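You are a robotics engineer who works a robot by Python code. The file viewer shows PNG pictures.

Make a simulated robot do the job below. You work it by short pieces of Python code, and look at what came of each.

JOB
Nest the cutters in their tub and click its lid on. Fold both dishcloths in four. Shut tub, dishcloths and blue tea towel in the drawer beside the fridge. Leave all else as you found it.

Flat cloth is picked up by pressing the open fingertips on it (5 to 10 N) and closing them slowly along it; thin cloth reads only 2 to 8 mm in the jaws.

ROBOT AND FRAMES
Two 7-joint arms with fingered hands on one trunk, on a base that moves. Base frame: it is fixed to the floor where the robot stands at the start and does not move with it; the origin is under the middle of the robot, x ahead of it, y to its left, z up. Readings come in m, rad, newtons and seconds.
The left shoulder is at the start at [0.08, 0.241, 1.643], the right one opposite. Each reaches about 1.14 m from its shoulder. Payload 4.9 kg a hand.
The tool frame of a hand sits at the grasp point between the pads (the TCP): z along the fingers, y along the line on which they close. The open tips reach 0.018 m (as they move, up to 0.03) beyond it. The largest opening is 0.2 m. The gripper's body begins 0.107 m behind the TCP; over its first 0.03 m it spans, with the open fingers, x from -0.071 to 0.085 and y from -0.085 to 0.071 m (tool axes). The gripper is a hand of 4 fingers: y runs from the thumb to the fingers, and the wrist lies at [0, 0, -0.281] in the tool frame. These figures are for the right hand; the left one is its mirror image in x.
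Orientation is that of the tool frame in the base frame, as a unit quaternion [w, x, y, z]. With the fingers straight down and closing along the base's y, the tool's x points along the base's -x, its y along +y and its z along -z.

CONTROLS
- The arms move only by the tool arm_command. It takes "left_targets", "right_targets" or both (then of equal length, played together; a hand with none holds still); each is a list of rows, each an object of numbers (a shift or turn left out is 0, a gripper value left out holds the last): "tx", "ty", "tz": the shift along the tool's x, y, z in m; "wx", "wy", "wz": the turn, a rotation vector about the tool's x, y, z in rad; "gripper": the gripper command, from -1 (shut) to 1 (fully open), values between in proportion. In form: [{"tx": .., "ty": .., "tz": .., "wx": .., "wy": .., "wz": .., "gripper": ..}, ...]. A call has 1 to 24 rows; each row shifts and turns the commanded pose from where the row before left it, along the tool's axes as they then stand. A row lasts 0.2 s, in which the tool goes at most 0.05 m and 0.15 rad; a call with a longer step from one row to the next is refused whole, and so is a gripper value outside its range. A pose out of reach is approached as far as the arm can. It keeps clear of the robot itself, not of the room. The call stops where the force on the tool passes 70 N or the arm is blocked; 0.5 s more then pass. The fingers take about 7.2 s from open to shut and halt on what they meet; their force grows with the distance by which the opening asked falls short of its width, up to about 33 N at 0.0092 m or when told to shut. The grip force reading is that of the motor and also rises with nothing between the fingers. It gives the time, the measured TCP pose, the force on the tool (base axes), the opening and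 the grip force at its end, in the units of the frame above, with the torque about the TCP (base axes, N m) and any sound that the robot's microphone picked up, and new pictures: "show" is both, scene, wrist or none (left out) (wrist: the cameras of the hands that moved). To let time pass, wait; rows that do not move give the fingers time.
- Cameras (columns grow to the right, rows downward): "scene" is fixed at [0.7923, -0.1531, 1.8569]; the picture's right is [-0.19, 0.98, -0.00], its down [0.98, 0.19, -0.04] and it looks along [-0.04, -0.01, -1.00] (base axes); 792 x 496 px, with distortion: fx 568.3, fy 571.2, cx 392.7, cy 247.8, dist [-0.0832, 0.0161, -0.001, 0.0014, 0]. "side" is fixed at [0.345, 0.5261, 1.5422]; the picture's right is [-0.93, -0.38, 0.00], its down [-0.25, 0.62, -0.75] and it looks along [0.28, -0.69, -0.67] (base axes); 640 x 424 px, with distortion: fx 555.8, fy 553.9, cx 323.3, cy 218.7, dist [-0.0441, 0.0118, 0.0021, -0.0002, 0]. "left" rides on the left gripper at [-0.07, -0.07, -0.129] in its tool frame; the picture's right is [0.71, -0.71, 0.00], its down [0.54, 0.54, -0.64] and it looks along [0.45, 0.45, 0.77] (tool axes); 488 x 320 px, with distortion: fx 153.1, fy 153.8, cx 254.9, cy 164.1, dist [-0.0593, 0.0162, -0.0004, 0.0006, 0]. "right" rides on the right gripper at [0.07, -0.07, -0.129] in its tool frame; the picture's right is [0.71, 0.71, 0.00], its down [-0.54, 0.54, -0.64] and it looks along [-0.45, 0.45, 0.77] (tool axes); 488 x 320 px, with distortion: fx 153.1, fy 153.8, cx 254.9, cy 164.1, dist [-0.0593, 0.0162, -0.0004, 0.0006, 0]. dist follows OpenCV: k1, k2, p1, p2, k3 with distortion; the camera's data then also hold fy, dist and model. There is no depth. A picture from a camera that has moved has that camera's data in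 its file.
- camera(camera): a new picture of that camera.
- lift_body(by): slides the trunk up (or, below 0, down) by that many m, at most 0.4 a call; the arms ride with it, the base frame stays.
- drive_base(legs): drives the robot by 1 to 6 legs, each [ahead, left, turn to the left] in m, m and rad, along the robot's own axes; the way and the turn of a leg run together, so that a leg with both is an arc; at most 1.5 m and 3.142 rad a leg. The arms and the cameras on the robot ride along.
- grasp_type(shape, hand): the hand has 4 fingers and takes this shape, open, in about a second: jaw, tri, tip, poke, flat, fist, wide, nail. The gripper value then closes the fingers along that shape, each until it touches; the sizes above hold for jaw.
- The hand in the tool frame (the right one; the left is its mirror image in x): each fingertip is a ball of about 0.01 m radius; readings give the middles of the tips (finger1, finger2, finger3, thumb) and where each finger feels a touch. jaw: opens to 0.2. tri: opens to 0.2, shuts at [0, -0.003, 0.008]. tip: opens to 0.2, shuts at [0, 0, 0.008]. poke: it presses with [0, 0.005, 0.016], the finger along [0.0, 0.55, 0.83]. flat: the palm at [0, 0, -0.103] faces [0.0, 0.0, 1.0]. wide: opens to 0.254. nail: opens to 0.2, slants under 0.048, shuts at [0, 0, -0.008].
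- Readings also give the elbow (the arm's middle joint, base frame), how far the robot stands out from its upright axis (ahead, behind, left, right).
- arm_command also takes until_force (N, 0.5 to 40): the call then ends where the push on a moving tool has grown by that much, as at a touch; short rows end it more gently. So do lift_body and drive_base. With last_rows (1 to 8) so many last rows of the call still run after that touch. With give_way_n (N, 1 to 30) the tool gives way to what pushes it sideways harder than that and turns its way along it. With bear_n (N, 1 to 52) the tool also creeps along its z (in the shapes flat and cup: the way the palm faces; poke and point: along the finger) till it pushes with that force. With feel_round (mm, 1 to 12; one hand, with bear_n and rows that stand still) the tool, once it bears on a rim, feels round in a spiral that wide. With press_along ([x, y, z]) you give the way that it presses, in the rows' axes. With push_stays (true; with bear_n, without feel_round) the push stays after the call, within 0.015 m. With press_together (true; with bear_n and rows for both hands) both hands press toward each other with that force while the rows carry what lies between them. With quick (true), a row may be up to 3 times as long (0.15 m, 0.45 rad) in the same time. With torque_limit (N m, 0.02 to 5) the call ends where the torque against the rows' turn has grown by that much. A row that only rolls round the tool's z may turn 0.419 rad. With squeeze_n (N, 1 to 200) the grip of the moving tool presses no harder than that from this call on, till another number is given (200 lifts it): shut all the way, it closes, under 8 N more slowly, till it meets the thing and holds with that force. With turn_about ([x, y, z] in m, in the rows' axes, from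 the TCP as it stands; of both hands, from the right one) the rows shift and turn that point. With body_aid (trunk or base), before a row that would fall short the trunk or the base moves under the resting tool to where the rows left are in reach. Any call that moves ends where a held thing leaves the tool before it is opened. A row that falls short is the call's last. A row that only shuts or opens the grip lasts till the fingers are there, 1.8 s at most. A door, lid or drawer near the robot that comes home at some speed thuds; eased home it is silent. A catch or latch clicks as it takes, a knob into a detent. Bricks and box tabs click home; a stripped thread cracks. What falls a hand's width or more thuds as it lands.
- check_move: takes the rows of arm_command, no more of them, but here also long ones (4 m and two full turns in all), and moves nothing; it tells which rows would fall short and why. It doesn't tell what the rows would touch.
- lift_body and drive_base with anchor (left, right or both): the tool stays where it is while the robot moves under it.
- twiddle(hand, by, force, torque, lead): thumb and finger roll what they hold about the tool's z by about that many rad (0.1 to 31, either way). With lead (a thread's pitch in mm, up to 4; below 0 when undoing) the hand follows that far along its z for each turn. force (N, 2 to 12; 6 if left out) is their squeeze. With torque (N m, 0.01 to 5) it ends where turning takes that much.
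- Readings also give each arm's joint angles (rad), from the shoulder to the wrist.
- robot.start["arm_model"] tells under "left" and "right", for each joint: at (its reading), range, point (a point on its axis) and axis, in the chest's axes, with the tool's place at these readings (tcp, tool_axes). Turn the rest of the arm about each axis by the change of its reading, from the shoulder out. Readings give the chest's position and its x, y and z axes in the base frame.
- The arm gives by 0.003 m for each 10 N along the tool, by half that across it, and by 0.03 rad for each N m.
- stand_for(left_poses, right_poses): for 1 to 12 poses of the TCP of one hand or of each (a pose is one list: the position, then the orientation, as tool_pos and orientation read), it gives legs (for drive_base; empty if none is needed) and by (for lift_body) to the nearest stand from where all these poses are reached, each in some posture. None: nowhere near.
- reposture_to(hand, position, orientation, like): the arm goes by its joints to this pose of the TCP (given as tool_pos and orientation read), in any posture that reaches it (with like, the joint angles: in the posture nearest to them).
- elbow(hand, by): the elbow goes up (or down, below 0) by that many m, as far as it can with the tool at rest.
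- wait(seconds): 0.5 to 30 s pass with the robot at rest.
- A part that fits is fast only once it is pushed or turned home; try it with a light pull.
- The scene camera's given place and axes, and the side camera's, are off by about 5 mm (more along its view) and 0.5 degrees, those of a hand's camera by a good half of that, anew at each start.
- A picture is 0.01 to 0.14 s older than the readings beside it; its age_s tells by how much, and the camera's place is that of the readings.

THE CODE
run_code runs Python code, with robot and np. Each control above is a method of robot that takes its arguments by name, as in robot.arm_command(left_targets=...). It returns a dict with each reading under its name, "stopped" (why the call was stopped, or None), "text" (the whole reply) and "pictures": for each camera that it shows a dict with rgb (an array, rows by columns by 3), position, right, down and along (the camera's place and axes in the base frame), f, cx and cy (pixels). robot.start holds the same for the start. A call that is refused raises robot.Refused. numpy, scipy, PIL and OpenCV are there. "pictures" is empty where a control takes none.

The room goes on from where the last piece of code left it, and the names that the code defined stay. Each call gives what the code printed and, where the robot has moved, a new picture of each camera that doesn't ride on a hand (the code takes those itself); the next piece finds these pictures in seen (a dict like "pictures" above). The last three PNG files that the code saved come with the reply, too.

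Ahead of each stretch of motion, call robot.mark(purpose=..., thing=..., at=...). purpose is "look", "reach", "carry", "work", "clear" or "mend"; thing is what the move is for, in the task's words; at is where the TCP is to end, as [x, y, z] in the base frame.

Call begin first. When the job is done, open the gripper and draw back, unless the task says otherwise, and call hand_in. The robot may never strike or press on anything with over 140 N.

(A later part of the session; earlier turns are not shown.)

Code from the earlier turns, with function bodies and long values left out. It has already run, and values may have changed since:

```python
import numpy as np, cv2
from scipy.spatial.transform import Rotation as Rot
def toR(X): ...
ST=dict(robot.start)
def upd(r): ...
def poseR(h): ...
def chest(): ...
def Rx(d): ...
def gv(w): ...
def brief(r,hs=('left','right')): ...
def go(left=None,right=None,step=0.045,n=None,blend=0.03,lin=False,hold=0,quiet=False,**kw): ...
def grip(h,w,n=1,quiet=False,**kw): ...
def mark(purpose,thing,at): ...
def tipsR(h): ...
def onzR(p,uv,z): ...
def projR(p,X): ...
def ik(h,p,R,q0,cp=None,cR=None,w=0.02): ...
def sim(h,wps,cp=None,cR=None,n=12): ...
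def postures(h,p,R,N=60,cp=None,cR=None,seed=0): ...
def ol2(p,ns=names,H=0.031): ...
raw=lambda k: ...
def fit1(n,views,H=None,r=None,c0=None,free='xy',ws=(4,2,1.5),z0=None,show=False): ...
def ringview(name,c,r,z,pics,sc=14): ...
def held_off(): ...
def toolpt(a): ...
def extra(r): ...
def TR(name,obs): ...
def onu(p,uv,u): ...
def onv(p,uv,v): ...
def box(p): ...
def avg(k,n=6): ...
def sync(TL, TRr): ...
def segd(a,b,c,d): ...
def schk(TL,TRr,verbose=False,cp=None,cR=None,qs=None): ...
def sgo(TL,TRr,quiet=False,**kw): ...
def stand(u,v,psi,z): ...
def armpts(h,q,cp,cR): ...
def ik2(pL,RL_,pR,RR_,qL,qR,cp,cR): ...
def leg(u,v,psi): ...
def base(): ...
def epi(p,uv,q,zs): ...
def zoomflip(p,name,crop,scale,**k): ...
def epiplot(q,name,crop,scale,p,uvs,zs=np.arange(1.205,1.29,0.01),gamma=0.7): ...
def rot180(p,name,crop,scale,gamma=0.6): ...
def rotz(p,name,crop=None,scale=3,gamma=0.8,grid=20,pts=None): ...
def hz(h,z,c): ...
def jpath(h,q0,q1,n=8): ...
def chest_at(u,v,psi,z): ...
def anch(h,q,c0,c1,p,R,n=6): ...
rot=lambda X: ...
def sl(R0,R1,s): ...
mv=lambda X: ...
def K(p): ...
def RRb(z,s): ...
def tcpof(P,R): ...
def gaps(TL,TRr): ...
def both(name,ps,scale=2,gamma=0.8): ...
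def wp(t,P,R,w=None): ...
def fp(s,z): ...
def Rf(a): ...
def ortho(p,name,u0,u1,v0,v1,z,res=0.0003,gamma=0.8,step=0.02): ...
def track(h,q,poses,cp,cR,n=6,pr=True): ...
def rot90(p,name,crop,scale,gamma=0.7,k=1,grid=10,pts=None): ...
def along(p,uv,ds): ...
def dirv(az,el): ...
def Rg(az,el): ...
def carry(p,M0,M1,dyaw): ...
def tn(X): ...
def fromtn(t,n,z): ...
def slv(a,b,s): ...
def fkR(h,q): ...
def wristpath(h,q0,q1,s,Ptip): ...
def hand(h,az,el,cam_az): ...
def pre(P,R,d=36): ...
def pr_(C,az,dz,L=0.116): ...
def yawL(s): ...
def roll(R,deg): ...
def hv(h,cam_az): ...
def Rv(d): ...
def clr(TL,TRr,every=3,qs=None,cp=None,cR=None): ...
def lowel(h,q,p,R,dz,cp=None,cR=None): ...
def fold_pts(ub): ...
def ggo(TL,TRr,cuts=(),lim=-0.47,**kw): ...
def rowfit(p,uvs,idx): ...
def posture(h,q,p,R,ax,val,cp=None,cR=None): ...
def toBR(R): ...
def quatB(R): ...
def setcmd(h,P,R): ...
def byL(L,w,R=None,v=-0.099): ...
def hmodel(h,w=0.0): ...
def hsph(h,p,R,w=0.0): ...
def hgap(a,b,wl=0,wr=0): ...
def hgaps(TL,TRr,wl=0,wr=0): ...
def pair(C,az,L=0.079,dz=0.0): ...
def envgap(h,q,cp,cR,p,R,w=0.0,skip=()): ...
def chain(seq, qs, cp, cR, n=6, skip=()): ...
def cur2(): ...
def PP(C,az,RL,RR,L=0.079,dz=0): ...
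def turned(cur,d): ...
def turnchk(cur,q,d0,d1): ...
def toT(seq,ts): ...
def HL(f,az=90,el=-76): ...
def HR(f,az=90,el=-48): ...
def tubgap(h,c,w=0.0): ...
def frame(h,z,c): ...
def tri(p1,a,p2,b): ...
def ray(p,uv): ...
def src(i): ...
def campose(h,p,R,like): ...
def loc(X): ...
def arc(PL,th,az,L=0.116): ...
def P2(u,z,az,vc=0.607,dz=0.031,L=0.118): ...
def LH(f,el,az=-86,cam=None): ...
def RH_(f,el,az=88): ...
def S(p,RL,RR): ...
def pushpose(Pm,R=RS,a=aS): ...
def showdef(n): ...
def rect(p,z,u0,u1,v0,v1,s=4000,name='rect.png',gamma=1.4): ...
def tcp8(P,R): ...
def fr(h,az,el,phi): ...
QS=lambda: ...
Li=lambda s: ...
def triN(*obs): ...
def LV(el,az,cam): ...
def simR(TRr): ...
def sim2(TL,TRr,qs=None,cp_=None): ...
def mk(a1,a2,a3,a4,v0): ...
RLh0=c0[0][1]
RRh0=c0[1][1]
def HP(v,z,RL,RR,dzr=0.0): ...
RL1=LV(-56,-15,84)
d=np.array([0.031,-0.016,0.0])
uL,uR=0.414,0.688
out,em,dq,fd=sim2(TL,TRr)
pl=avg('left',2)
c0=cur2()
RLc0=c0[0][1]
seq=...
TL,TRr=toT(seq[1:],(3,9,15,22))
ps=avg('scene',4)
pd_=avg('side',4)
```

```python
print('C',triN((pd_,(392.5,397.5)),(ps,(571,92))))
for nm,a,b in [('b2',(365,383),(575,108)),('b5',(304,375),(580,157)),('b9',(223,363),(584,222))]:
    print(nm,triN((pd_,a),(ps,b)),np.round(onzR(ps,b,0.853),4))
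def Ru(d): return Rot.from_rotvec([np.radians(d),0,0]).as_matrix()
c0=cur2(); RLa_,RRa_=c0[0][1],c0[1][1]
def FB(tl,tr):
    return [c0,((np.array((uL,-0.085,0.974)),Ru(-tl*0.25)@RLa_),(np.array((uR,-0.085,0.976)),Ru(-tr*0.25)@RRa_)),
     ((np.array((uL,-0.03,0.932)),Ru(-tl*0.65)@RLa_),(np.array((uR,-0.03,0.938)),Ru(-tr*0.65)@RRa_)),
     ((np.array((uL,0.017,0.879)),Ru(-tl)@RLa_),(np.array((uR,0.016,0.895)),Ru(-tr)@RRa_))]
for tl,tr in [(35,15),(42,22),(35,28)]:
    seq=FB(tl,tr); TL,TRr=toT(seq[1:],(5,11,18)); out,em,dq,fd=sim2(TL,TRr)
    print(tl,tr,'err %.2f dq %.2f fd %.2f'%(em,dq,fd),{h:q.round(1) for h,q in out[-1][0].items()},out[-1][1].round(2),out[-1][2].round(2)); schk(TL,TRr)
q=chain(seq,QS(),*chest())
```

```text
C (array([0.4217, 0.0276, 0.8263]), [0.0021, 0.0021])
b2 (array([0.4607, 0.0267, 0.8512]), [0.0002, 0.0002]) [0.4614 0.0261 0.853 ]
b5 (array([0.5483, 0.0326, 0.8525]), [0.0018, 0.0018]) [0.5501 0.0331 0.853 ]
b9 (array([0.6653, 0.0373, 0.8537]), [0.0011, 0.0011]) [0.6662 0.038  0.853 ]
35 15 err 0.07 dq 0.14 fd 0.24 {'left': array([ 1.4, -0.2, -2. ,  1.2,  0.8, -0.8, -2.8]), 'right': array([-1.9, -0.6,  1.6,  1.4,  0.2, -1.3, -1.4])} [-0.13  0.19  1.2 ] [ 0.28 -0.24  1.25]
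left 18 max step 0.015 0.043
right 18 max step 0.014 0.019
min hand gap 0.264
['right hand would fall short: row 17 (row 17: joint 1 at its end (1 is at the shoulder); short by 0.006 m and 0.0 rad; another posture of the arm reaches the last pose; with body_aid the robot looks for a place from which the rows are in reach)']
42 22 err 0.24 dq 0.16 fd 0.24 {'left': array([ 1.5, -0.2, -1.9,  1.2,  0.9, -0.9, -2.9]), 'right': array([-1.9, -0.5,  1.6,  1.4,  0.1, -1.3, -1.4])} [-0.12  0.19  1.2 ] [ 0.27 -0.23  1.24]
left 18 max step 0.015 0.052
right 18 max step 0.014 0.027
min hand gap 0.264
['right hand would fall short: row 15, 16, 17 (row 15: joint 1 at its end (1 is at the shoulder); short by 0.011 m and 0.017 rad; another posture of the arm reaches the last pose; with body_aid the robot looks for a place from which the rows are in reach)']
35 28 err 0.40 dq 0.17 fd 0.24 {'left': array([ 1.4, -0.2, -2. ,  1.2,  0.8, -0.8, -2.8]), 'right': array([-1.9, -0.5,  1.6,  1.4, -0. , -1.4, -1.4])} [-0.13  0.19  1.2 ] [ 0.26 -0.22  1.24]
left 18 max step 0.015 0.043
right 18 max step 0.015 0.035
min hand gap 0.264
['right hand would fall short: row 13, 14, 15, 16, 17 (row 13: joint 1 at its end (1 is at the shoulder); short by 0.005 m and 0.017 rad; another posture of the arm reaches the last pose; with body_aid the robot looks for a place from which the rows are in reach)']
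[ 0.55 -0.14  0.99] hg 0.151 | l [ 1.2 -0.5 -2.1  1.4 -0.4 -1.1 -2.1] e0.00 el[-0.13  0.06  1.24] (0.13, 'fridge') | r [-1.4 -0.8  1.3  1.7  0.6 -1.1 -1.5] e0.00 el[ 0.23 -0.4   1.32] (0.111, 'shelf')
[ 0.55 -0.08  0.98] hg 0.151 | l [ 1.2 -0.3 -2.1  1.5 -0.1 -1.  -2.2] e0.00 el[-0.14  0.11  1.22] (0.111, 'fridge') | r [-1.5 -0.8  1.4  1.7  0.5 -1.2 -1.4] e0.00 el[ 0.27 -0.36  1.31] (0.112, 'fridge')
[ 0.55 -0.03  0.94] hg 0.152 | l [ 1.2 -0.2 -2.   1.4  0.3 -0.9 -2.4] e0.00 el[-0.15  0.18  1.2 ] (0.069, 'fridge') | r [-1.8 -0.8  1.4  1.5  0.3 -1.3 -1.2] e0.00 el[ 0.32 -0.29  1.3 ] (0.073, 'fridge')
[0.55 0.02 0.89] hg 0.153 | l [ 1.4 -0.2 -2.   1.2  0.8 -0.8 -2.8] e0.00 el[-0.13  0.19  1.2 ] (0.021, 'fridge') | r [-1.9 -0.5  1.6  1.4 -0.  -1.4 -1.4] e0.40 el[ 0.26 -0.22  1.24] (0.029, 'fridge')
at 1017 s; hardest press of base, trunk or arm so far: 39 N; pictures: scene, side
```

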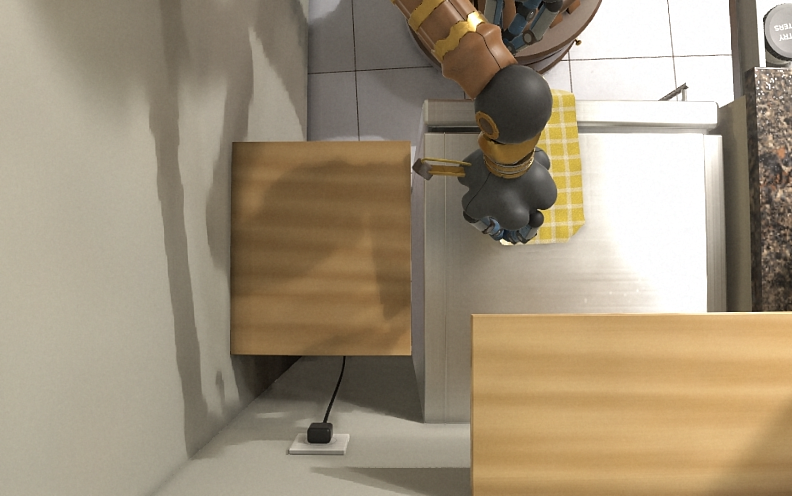

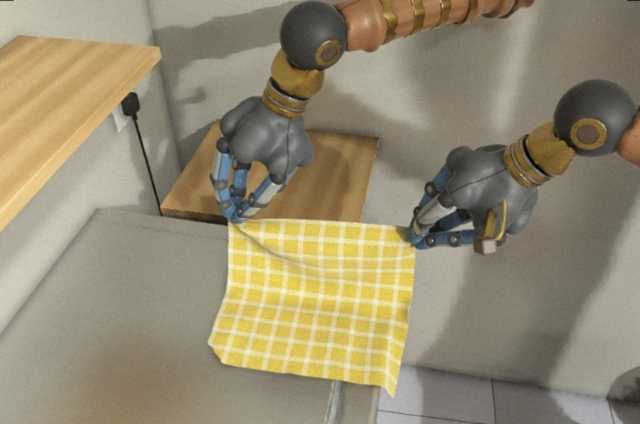

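```python
def Rvv(d): return Rot.from_rotvec([0,np.radians(d),0]).as_matrix()
def FB(tl,tr,f):
    RRs=lambda s: Ru(-tr*s)@Rvv(-f*s)@RRa_
    return [c0,((np.array((uL,-0.085,0.974)),Ru(-tl*0.25)@RLa_),(np.array((uR,-0.085,0.976)),RRs(0.25))),
     ((np.array((uL,-0.03,0.932)),Ru(-tl*0.65)@RLa_),(np.array((uR,-0.03,0.939)),RRs(0.65))),
     ((np.array((uL,0.016,0.879)),Ru(-tl)@RLa_),(np.array((uR,0.014,0.898)),RRs(1)))]
for tl,tr,f in [(38,15,10),(38,22,14),(38,10,6)]:
    seq=FB(tl,tr,f); TL,TRr=toT(seq[1:],(5,11,18)); out,em,dq,fd=sim2(TL,TRr)
    print(tl,tr,f,seq[-1][1][1][:,2].round(2),'err %.2f dq %.2f fd %.2f'%(em,dq,fd),{h:q.round(1) for h,q in out[-1][0].items()},out[-1][2].round(2)); schk(TL,TRr)
```

```text
38 15 10 [ 0.54 -0.1  -0.84] err 0.00 dq 0.09 fd 0.24 {'left': array([ 1.4, -0.2, -2. ,  1.2,  0.8, -0.9, -2.9]), 'right': array([-1.8, -0.6,  1.4,  1.5,  0. , -1.2, -1.2])} [ 0.28 -0.27  1.26]
left 18 max step 0.015 0.047
right 18 max step 0.014 0.022
min hand gap 0.251
['every row is in reach']
38 22 14 [ 0.6  -0.18 -0.78] err 0.00 dq 0.09 fd 0.24 {'left': array([ 1.4, -0.2, -2. ,  1.2,  0.8, -0.9, -2.9]), 'right': array([-1.8, -0.6,  1.3,  1.4, -0.1, -1.2, -1.1])} [ 0.29 -0.25  1.26]
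left 18 max step 0.015 0.047
right 18 max step 0.014 0.032
min hand gap 0.235
['every row is in reach']
38 10 6 [ 0.48 -0.03 -0.88] err 0.00 dq 0.09 fd 0.24 {'left': array([ 1.4, -0.2, -2. ,  1.2,  0.8, -0.9, -2.9]), 'right': array([-1.8, -0.6,  1.4,  1.5,  0.2, -1.1, -1.2])} [ 0.28 -0.28  1.27]
left 18 max step 0.015 0.047
right 18 max step 0.014 0.014
min hand gap 0.261
['every row is in reach']
at 1017 s; hardest press of base, trunk or arm so far: 39 N; pictures: scene, side
```

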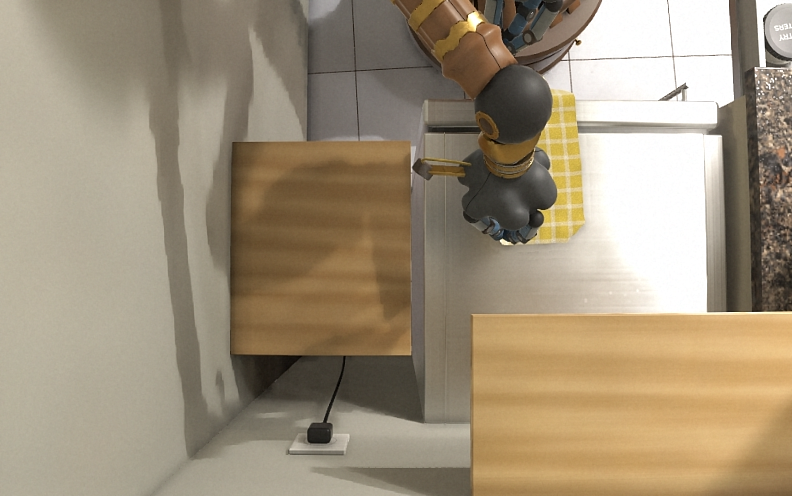

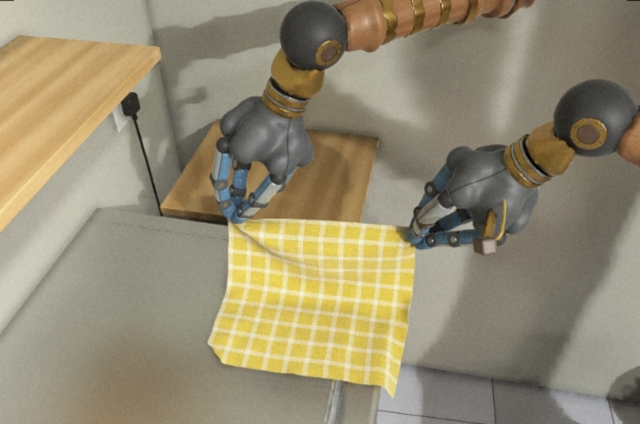

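```python
uR=0.685
seq=FB(38,20,13); TL,TRr=toT(seq[1:],(5,11,18)); schk(TL,TRr)
mark('work','yellow dishcloth',TL[-1][1])
r=ggo(TL,TRr); print(QS())
ps=avg('scene',4); pd_=avg('side',4); pl=avg('left',3); pr=avg('right',3)
rot90(ps,'y1.png',(450,30,660,270),4,gamma=1.2,k=0,grid=10)
rot90(pr,'r.png',(160,0,488,240),3,gamma=1.0,k=2,grid=20)
rot90(pl,'l.png',(160,40,380,220),5,gamma=1.0,k=2,grid=10)
```

```text
left 18 max step 0.015 0.047
right 18 max step 0.014 0.03
min hand gap 0.237
['every row is in reach']
t=1020.7 stopped: None {}
  left pos [0.4086 0.023  0.8855] F [ 1.1 -0.5 -0.1] w 0.0 gf 22.0 elb [-0.133  0.195  1.196] {}
  right pos [0.6787 0.0156 0.9063] F [-1.2 -0.9 -0.5] w 0.0 gf 22.2 elb [ 0.276 -0.258  1.258] {}
{'left': array([ 1.419, -0.194, -1.951,  1.218,  0.831, -0.852, -2.841]), 'right': array([-1.796, -0.606,  1.319,  1.47 , -0.068, -1.204, -1.141])}
at 1021 s; hardest press of base, trunk or arm so far: 39 N; pictures: scene, side, y1.png, r.png, l.png
```

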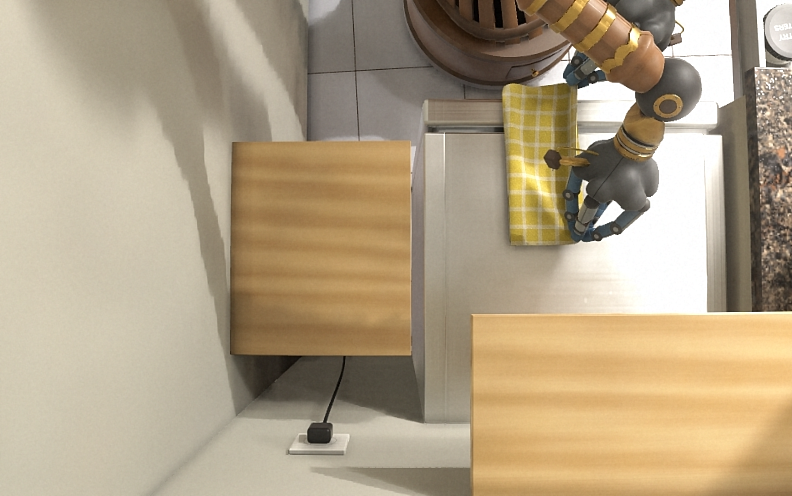

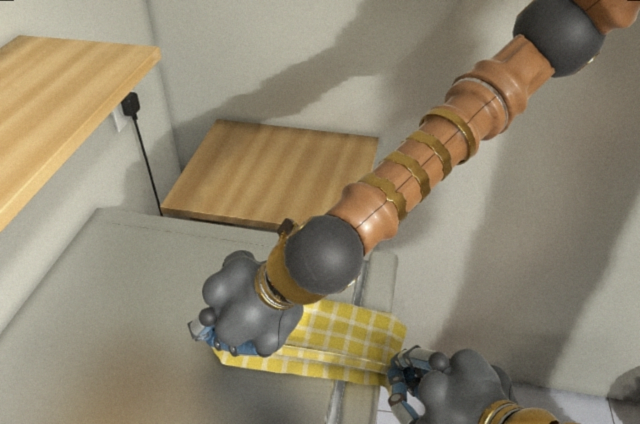

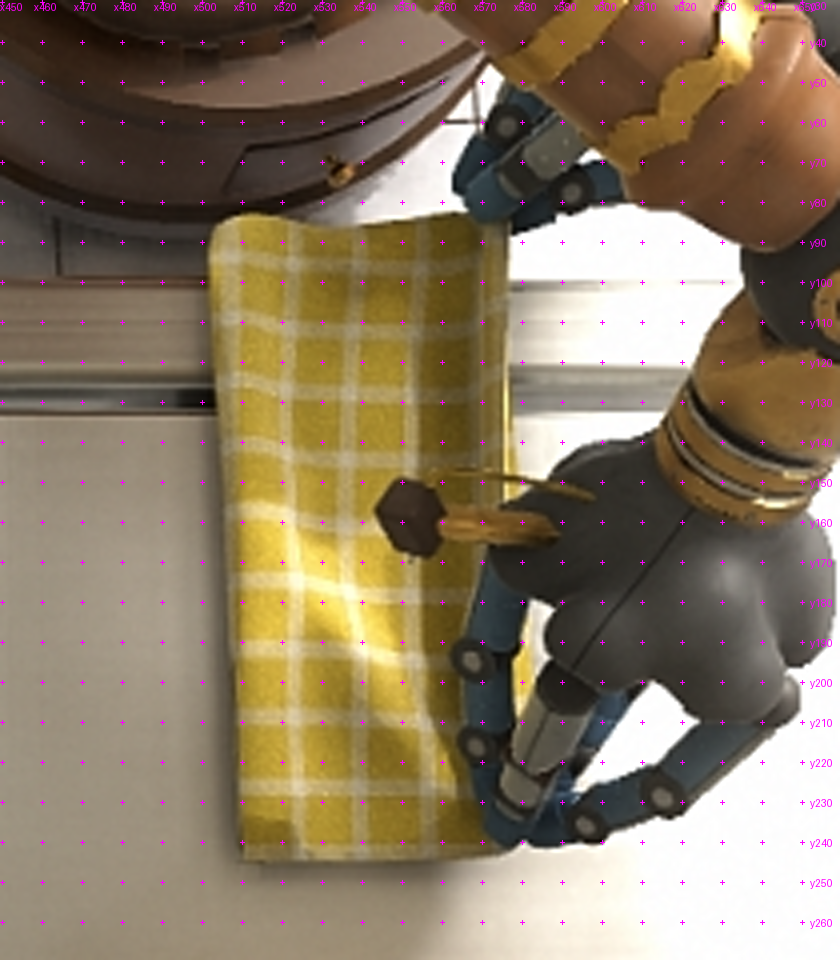

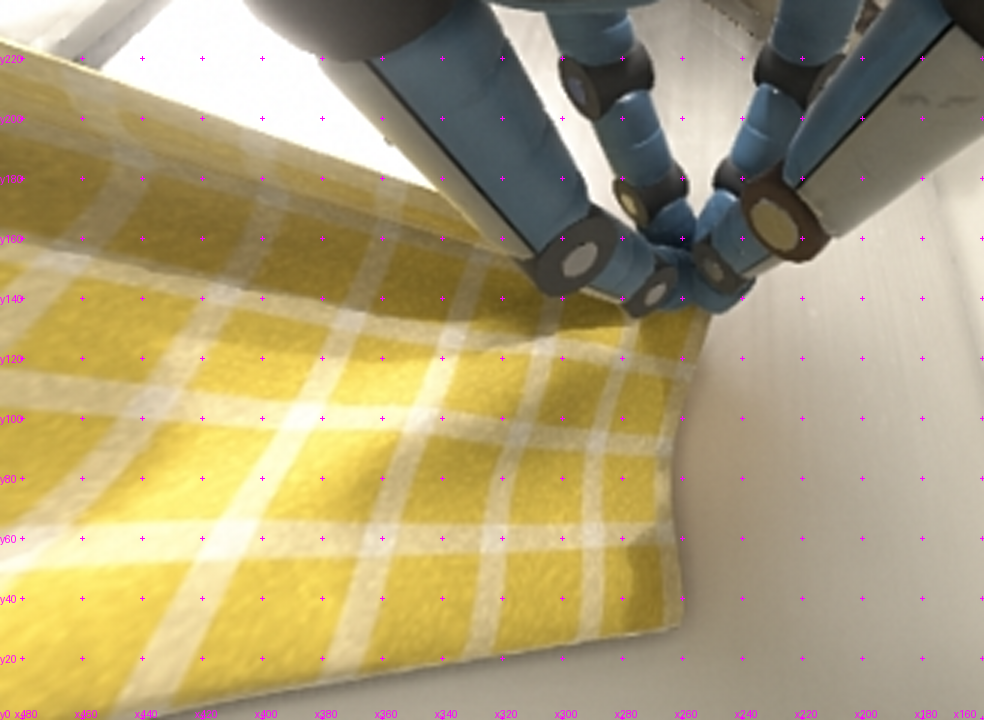

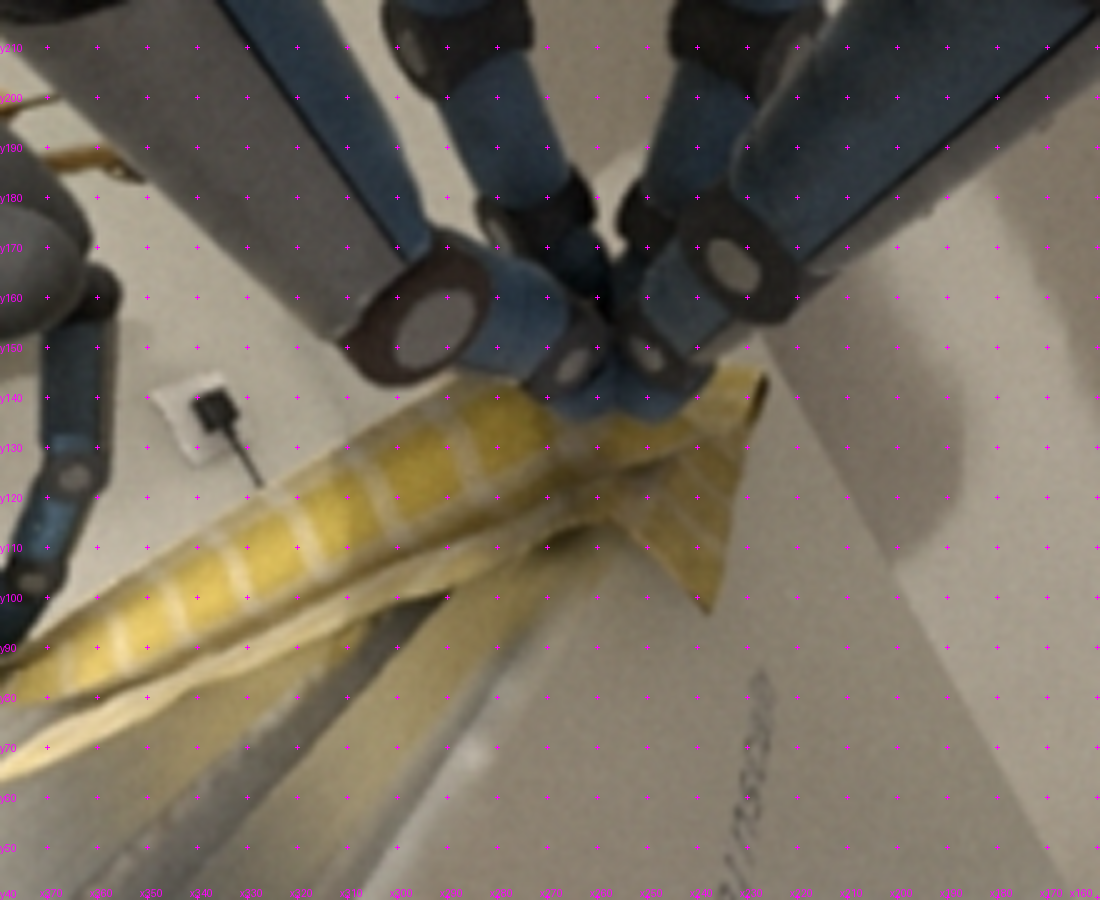

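```python
print('loop near end',triN((ps,(505,85)),(pl,(226.5,145))),triN((ps,(505,85)),(pd_,(405,325))))
print('C',triN((pl,(238,97)),(pd_,(392.5,397.5))))
for z in (0.855,0.865,0.875): print(z,np.round(onzR(ps,(502,90),z),4),np.round(onzR(ps,(510,83),z),4),np.round(onzR(ps,(509.5,244),z),4))
c0=cur2(); P0,R0=c0[1]
def RP_(az,el,phi=270): return fr('right',az,el,phi)
def mk(a1,e1,a2,e2,a3,e3):
    return [c0,(c0[0],(P0-0.035*R0[:,2]+[0,0,0.005],R0)),(c0[0],(np.array((0.57,-0.07,0.975)),RP_(a1,e1))),(c0[0],(np.array((0.43,-0.125,0.94)),RP_(a2,e2))),(c0[0],(np.array((0.37,-0.105,0.872)),RP_(a3,e3)))]
for par in [(0,-45,10,-28,10,-12),(5,-45,20,-28,15,-12),(-5,-45,0,-28,8,-12),(10,-42,28,-25,18,-12)]:
    seq=mk(*par); TL,TRr=toT(seq[1:],(4,10,17,24)); out,em,dq,fd=sim2(TL,TRr)
    print(par,'err %.2f dq %.2f fd %.2f'%(em,dq,fd),'hg',min(hgaps(TL,TRr,0,0.06)))
    for i in (9,13,16,20,23): print('  ',i,out[i][0]['right'].round(1),out[i][2].round(2))
```

```text
loop near end (array([ 0.4144, -0.0966,  0.8359]), [0.0002, 0.0002]) (array([ 0.4143, -0.0965,  0.8356]), [0.0001, 0.0001])
C (array([0.4213, 0.0252, 0.821 ]), [0.0022, 0.0022])
0.855 [ 0.4299 -0.1059  0.855 ] [ 0.4171 -0.0913  0.855 ] [ 0.7048 -0.0964  0.855 ]
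0.865 [ 0.4331 -0.1079  0.865 ] [ 0.4204 -0.0934  0.865 ] [ 0.7052 -0.0985  0.865 ]
0.875 [ 0.4362 -0.1098  0.875 ] [ 0.4237 -0.0954  0.875 ] [ 0.7057 -0.1005  0.875 ]
(0, -45, 10, -28, 10, -12) err 0.00 dq 0.15 fd 0.25 hg 0.054
   9 [-1.2 -0.8  0.8  2.  -0.2 -1.1 -1. ] [ 0.17 -0.42  1.31]
   13 [-1.  -0.9  0.4  2.  -0.7 -0.9 -0.7] [ 0.09 -0.46  1.33]
   16 [-0.9 -0.9  0.3  1.9 -1.1 -0.9 -0.4] [ 0.04 -0.46  1.34]
   20 [-0.9 -0.8  0.1  1.6 -1.5 -1.1 -0.1] [ 0.04 -0.42  1.29]
   23 [-0.9 -0.7  0.1  1.4 -1.6 -1.2  0.1] [ 0.04 -0.39  1.27]
(5, -45, 20, -28, 15, -12) err 0.00 dq 0.20 fd 0.25 hg 0.055
   9 [-1.2 -0.9  0.8  2.  -0.2 -1.  -1. ] [ 0.17 -0.43  1.32]
   13 [-0.9 -1.   0.5  2.  -0.7 -0.7 -0.8] [ 0.06 -0.47  1.34]
   16 [-0.7 -1.   0.3  1.9 -1.3 -0.5 -0.4] [-0.01 -0.46  1.34]
   20 [-0.7 -0.8  0.1  1.6 -1.8 -0.9  0. ] [ 0.   -0.43  1.3 ]
   23 [-0.7 -0.8  0.1  1.4 -1.9 -1.   0.1] [ 0.   -0.39  1.28]
(-5, -45, 0, -28, 8, -12) err 0.00 dq 0.12 fd 0.25 hg 0.052
   9 [-1.2 -0.8  0.8  2.  -0.3 -1.2 -0.9] [ 0.17 -0.4   1.29]
   13 [-1.  -0.9  0.4  2.  -0.7 -1.1 -0.6] [ 0.11 -0.44  1.32]
   16 [-1.  -0.9  0.2  1.9 -1.  -1.1 -0.4] [ 0.08 -0.45  1.32]
   20 [-1.  -0.8  0.1  1.6 -1.4 -1.2 -0.1] [ 0.08 -0.41  1.29]
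   23 [-1.  -0.7  0.   1.4 -1.5 -1.3  0. ] [ 0.08 -0.39  1.27]
(10, -42, 28, -25, 18, -12) err 0.00 dq 0.47 fd 0.25 hg 0.056
   9 [-1.2 -0.9  0.7  2.  -0.3 -0.9 -1. ] [ 0.16 -0.44  1.33]
   13 [-0.8 -0.9  0.5  1.9 -0.9 -0.4 -0.8] [ 0.02 -0.46  1.34]
   16 [-0.7 -1.   0.4  1.8 -1.7 -0.4 -0.1] [-0.   -0.47  1.35]
   20 [-0.7 -0.9  0.2  1.6 -1.9 -0.8  0.1] [ 0.   -0.43  1.31]
   23 [-0.7 -0.8  0.1  1.4 -2.  -0.9  0.2] [-0.01 -0.4   1.28]
at 1021 s; hardest press of base, trunk or arm so far: 39 N; pictures: none, as the robot has not moved
```

```python
seq=[c0,(c0[0],(P0-0.035*R0[:,2]+[0,0.003,0.005],R0)),(c0[0],(np.array((0.57,-0.06,0.97)),RP_(-5,-45))),(c0[0],(np.array((0.43,-0.11,0.93)),RP_(0,-28))),(c0[0],(np.array((0.365,-0.10,0.862)),RP_(8,-10)))]
mark('clear','yellow dishcloth',tcpof(*seq[1][1]))
r=upd(robot.arm_command(right_targets=[dict(gripper=gv(0.026))])); brief(r,['right'])
TL,TRr=toT(seq[1:],(4,10,17,24)); TRr=[(t,p,R,w) for (t,p,R,_),w in zip(TRr,(0.03,0.045,0.062,0.066))]
print(min(hgaps(None,TRr,0,0.066))); schk(None,TRr)
o=sync(None,TRr)['right'][0]
r=upd(robot.arm_command(right_targets=o[:13])); brief(r,['right'])
if toR(ST['right_elbow'])[1]>-0.465:
    mark('reach','yellow dishcloth',TRr[-1][1])
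    r=upd(robot.arm_command(right_targets=o[13:])); brief(r,['right'])
print(QS())
ps=avg('scene',4); pd_=avg('side',4); pl=avg('left',3); pr=avg('right',4)
rot90(ps,'y1.png',(450,30,660,270),4,gamma=1.2,k=0,grid=10)
rot90(pr,'r.png',(170,60,340,220),6,gamma=1.0,k=3,grid=10)
rot90(pd_,'d.png',(200,270,460,424),4,gamma=1.3,k=0,grid=10)
```

```text
t=1022.0 stopped: None {}
  right pos [0.6791 0.0155 0.9064] F [-0.2 -0.9 -0.4] w 0.0268 gf 0.0 elb [ 0.276 -0.258  1.258] {}
0.044
right 24 max step 0.027 0.065
['every row is in reach']
t=1025.2 stopped: None {}
  right pos [ 0.4979 -0.0897  0.968 ] F [-0.4  0.4 -0.2] w 0.0619 gf 0.1 elb [ 0.119 -0.427  1.305] {}
t=1027.8 stopped: None {}
  right pos [ 0.354  -0.1029  0.8654] F [-0.5 -0.1  0. ] w 0.0659 gf 0.1 elb [ 0.069 -0.375  1.259] {}
{'left': array([ 1.426, -0.199, -1.951,  1.215,  0.827, -0.855, -2.845]), 'right': array([-0.96 , -0.684,  0.03 ,  1.381, -1.566, -1.321,  0.075])}
at 1028 s; hardest press of base, trunk or arm so far: 39 N; pictures: scene, side, y1.png, r.png, d.png
```

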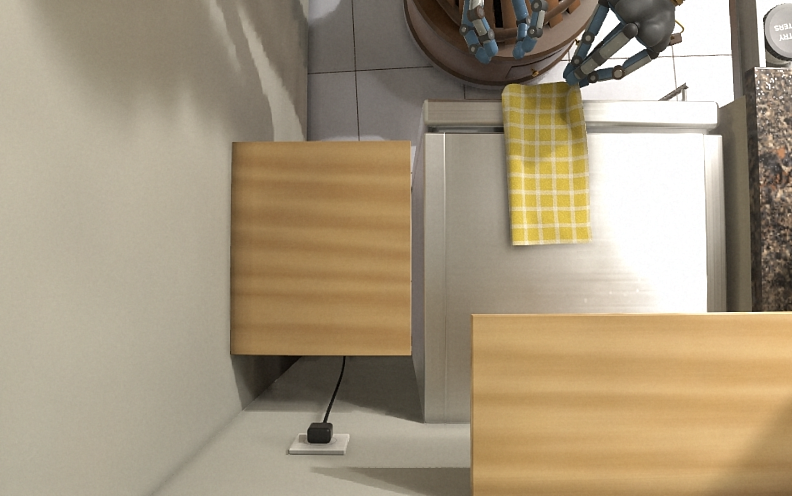

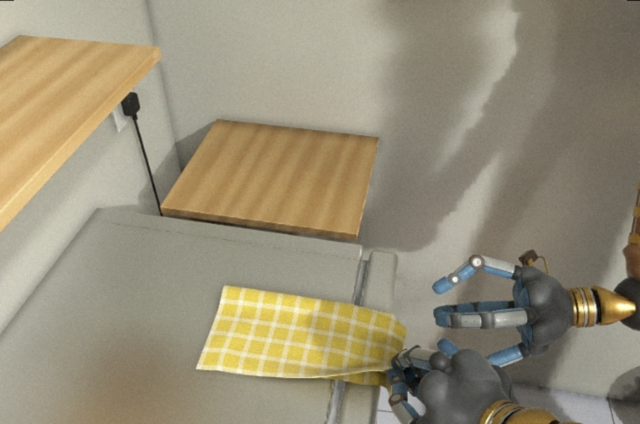

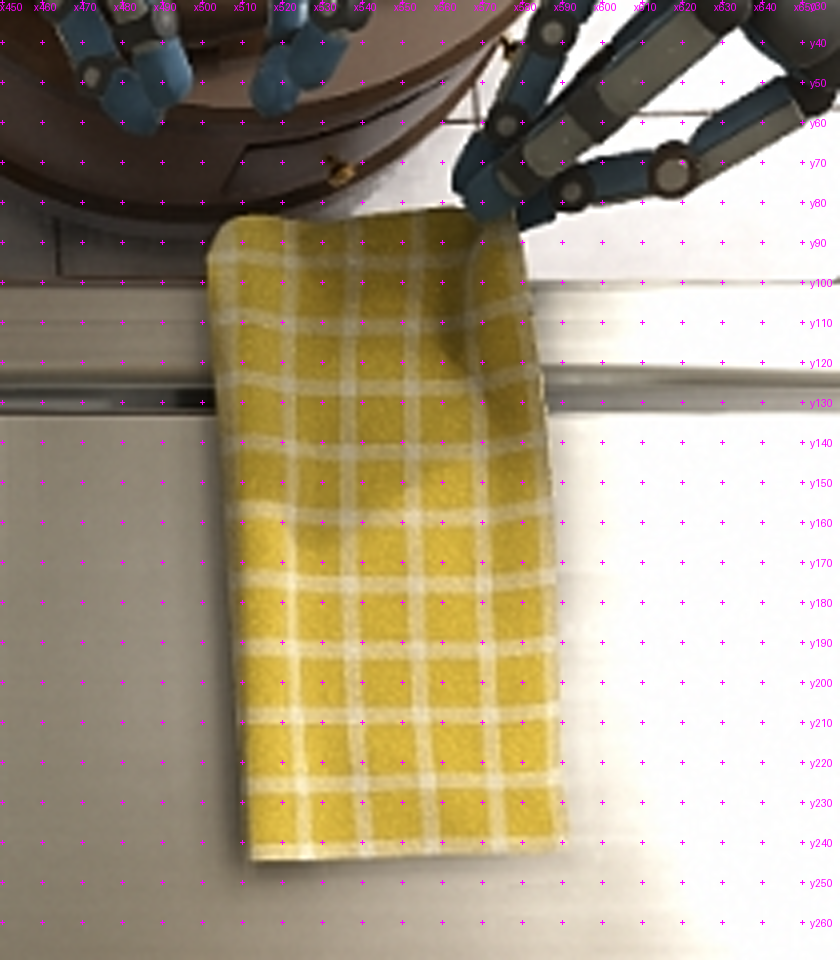

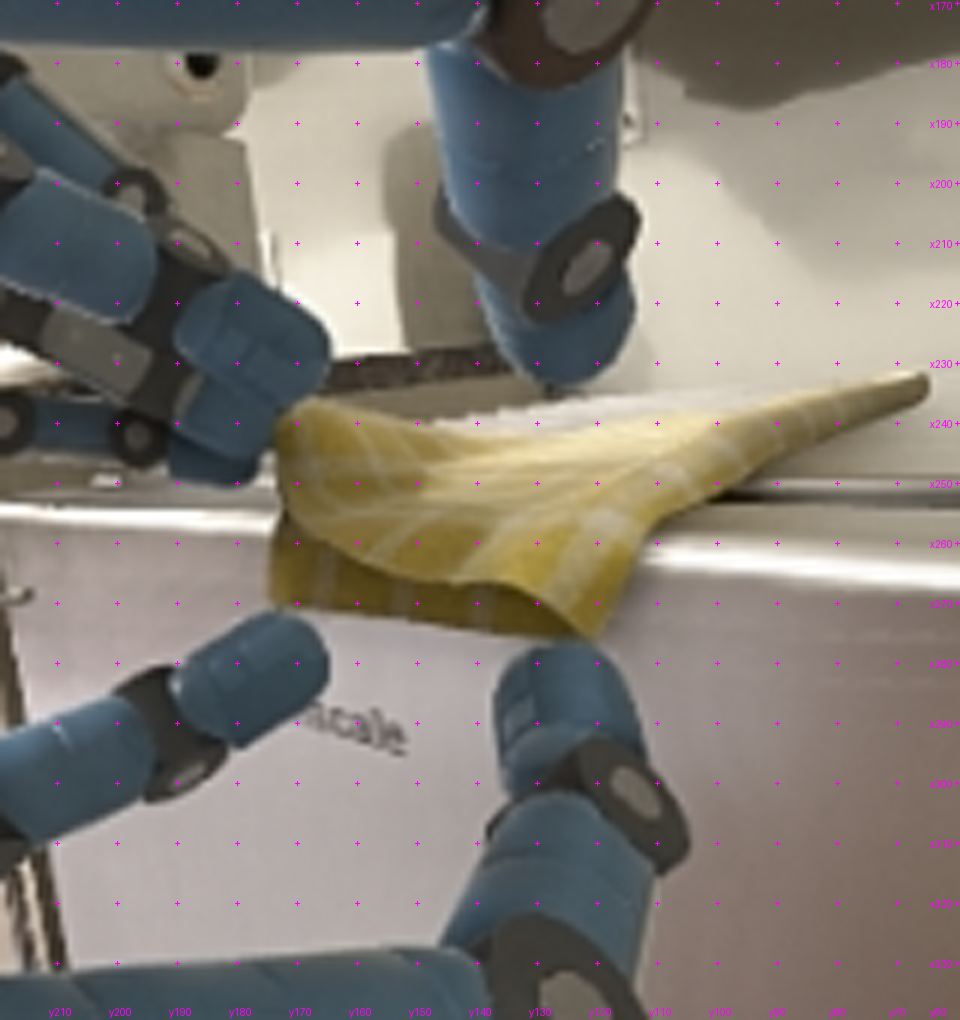

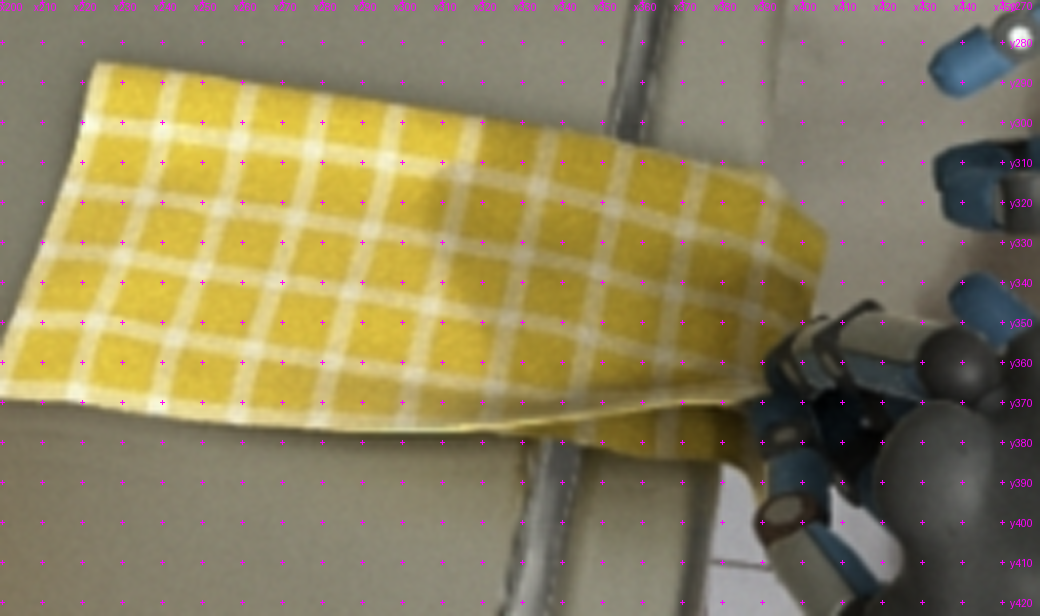

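```python
def onu(p,px,u):
    o=toR(p['position']); d=np.array(onzR(p,px,0.0))-o
    if d@toR(p['along'])<0: d=-d
    return (o+d*(u-o[0])/d[0]).round(4)
print('tip',triN((pr,(276,120.5)),(ps,(504,87)),(pd_,(404,330))))
print('tip2',triN((pr,(276,120.5)),(pl,(226.5,145))))
for px in [(276,122),(274,140),(272,160),(269.5,174),(266.5,138),(264,155)]:
    print(px,onu(pr,px,0.415),onu(pr,px,0.425))
print('C',triN((pr,(269.5,174)),(pl,(238,97))))
print('hinge',triN((pr,(257,111)),(ps,(501.5,97))))
for px in [(266,70),(264,100),(258,200)]: print('door edge',onu(pr,px,0.44),onu(pr,px,0.444))
print(tipsR('right'))
rot90(pl,'l.png',(170,60,300,200),7,gamma=1.0,k=2,grid=10)
```

```text
tip (array([ 0.4161, -0.0987,  0.8238]), [0.0055, 0.003, 0.003])
tip2 (array([ 0.4146, -0.1075,  0.8301]), [0.0038, 0.0038])
(276, 122) [ 0.415  -0.1036  0.8256] [ 0.425  -0.097   0.8219]
(274, 140) [ 0.415  -0.0729  0.8246] [ 0.425  -0.0644  0.8209]
(272, 160) [ 0.415  -0.0297  0.8227] [ 0.425  -0.0188  0.8189]
(269.5, 174) [0.415  0.008  0.8232] [0.425  0.0212 0.8194]
(266.5, 138) [ 0.415  -0.0779  0.8365] [ 0.425  -0.0698  0.8335]
(264, 155) [ 0.415  -0.0437  0.8377] [ 0.425  -0.0336  0.8347]
C (array([0.4249, 0.0217, 0.8187]), [0.0007, 0.0007])
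hinge (array([ 0.4406, -0.1062,  0.847 ]), [0.0008, 0.0008])
door edge [ 0.44   -0.1597  0.8382] [ 0.444  -0.1585  0.8372]
door edge [ 0.44   -0.1229  0.838 ] [ 0.444  -0.121   0.8369]
door edge [0.44   0.1474 0.8342] [0.444  0.1548 0.8331]
[[ 0.3602 -0.1331  0.834 ]
 [ 0.3524 -0.0734  0.835 ]
 [ 0.363  -0.0707  0.8936]
 [ 0.3714 -0.1313  0.8938]]
at 1028 s; hardest press of base, trunk or arm so far: 39 N; pictures: l.png
```

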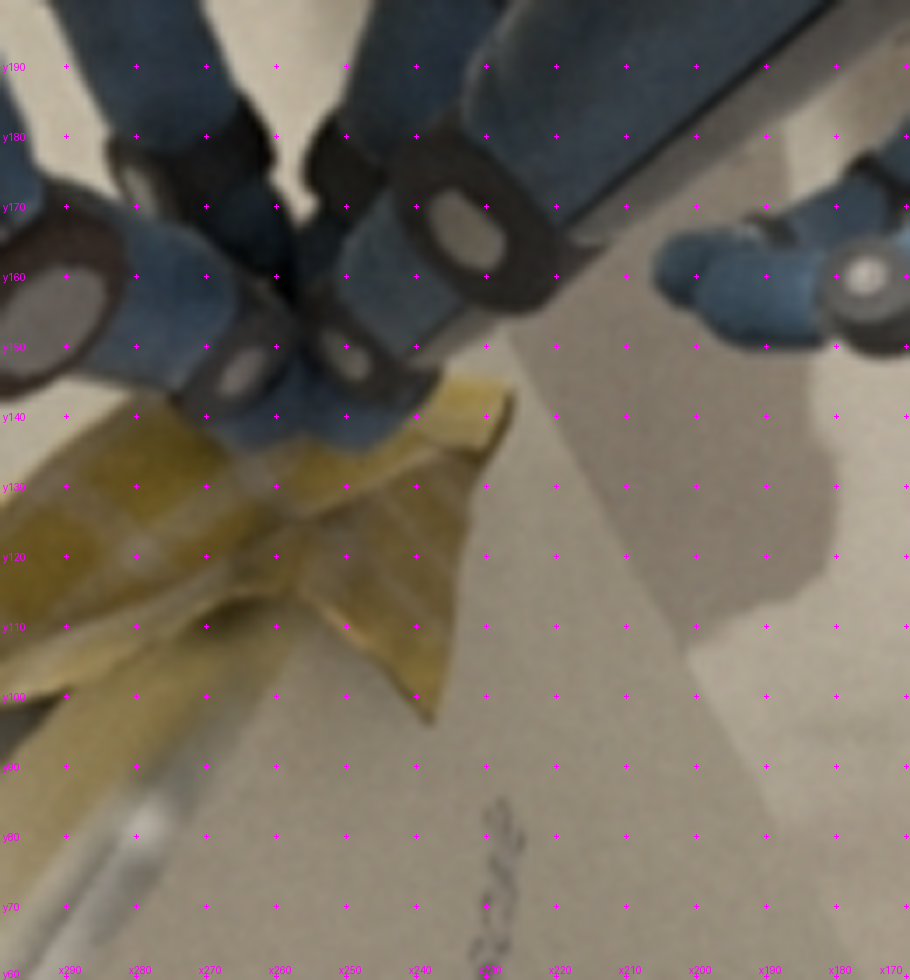

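```python
pr=avg('right'); pl=avg('left'); ps=avg('side'); pc=avg('scene')
print(poseR('right')[0].round(4), poseR('left')[0].round(4))
print(tipsR('right')); print(tipsR('left'))
rot90(pr,'r.png',(170,70,340,240),5,k=3)
rot90(pl,'l.png',(150,50,360,270),4,k=0)
rect(pc,0.85,0.32,0.76,-0.2,0.12,s=2200,name='c.png',gamma=1.0)
```

```text
[ 0.354  -0.1029  0.8654] [0.408  0.023  0.8856]
[[ 0.3602 -0.1331  0.834 ]
 [ 0.3524 -0.0734  0.835 ]
 [ 0.363  -0.0707  0.8936]
 [ 0.3714 -0.1313  0.8938]]
[[0.411  0.0185 0.871 ]
 [0.4084 0.0085 0.8795]
 [0.4193 0.011  0.8881]
 [0.4215 0.0244 0.8784]]
True
at 1028 s; hardest press of base, trunk or arm so far: 39 N; pictures: r.png, l.png, c.png
```

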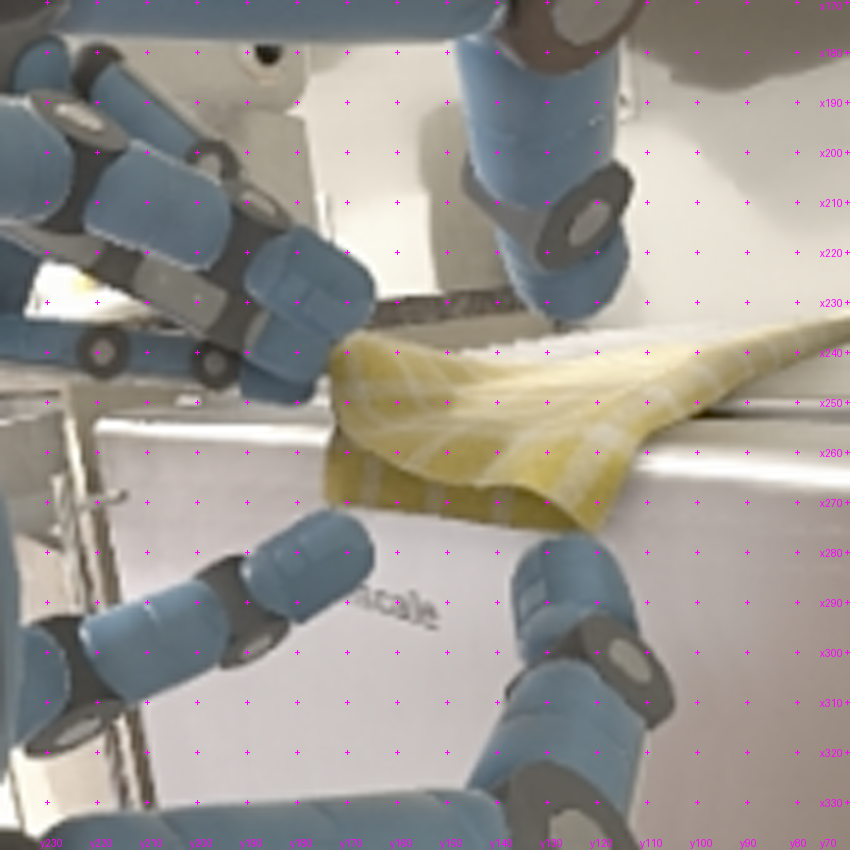

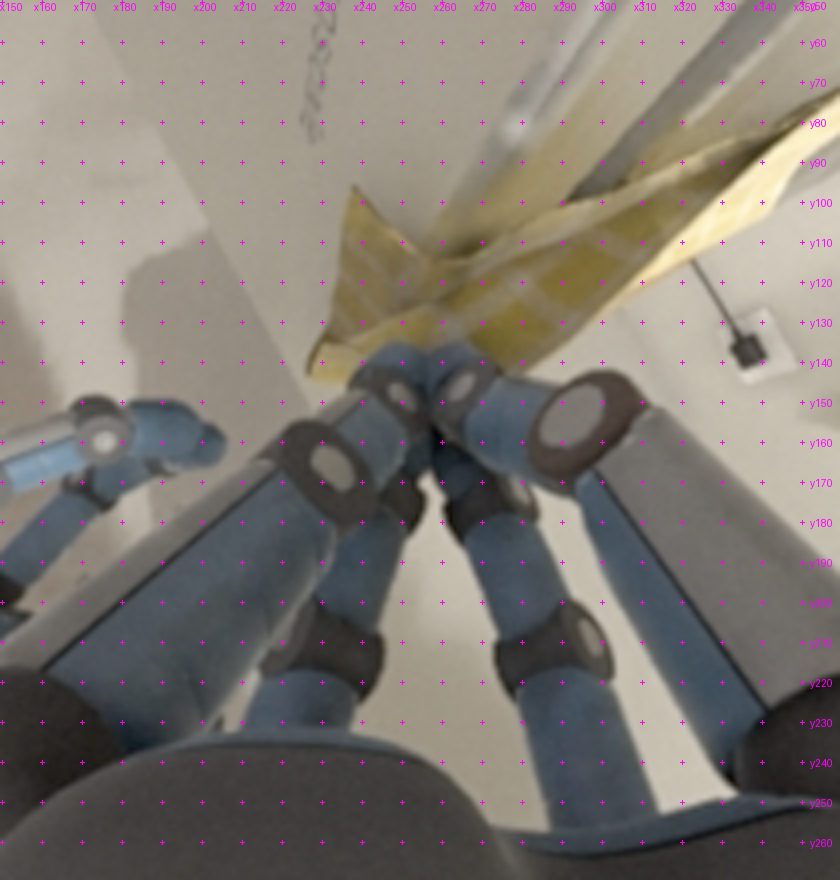

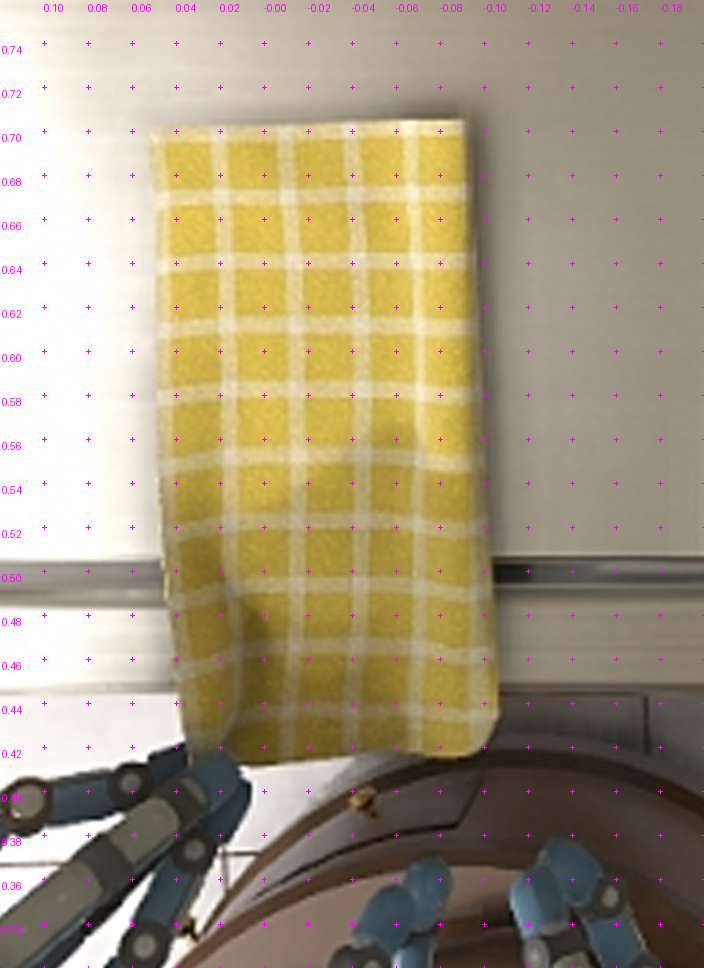

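```python
R1=RP_(3,-12)
Pc=np.array([0.4305,-0.112,0.838])
TRr=[(3,tcp8((0.385,-0.109,0.845),RP_(5,-11)),RP_(5,-11),None),(6,tcp8((0.412,-0.112,0.8375),R1),R1,None),(10,tcp8(Pc,R1),R1,None)]
h_=(0.01+0.033)/np.sqrt(2)
for sx in (1,-1):
    for sy in (1,-1):
        print((Pc+h_*(sx*dirv(93,0)+sy*dirv(3,78))).round(4))
schk(None,TRr,verbose=5)
```

```text
[ 0.4352 -0.0813  0.8677]
[ 0.4226 -0.082   0.8083]
[ 0.4384 -0.142   0.8677]
[ 0.4258 -0.1427  0.8083]
right 10 max step 0.012 0.024
['every row is in reach']
5  [ 0.4  -0.11  0.84] [-1.  -0.6  0.1  1.3 -1.5 -1.3  0.1] 0.00 el [ 0.07 -0.35  1.24] |
10  [ 0.42 -0.11  0.84] [-1.  -0.6  0.2  1.3 -1.5 -1.2  0.1] 0.00 el [ 0.08 -0.35  1.24] |
at 1028 s; hardest press of base, trunk or arm so far: 39 N; pictures: scene, side
```

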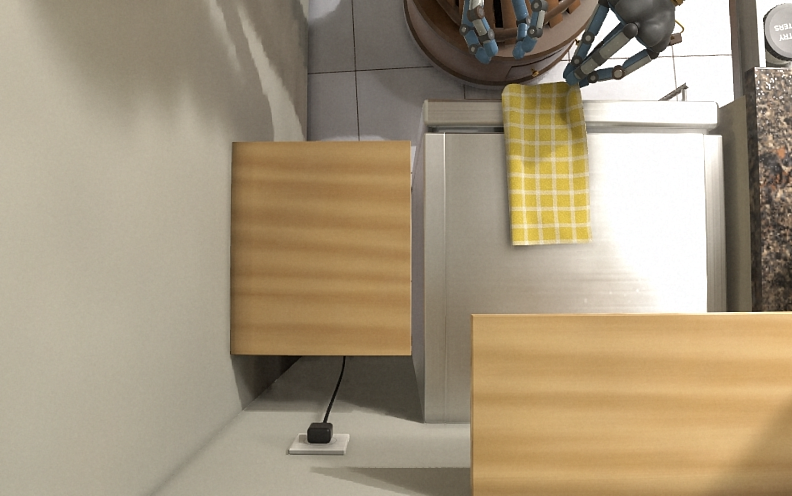

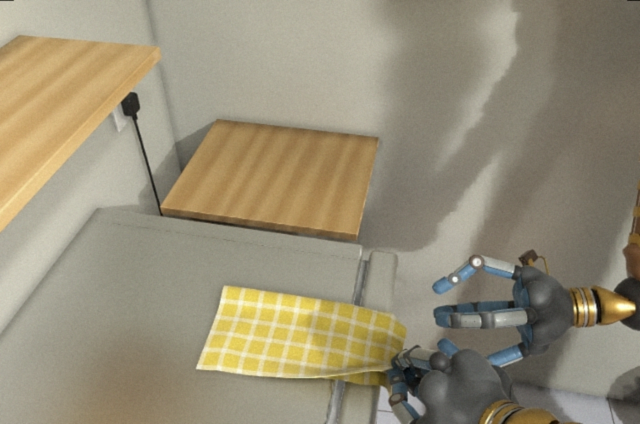

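```python
mark('reach','yellow dishcloth',tcp8(Pc,R1))
r=ggo(None,TRr)
print(tipsR('right'))
pr2=avg('right'); pl2=avg('left')
rot90(pr2,'r.png',(170,70,340,240),5,k=3)
rot90(pl2,'l.png',(150,50,360,270),4,k=0)
```

```text
t=1030.1 stopped: None {}
  right pos [ 0.4219 -0.112   0.8397] F [-1.4  0.5  0.3] w 0.0659 gf 0.0 elb [ 0.08  -0.348  1.242] {}
[[ 0.4243 -0.1428  0.8084]
 [ 0.4222 -0.0827  0.8091]
 [ 0.4346 -0.0807  0.8674]
 [ 0.4374 -0.1418  0.8678]]
at 1030 s; hardest press of base, trunk or arm so far: 39 N; pictures: scene, side, r.png, l.png
```

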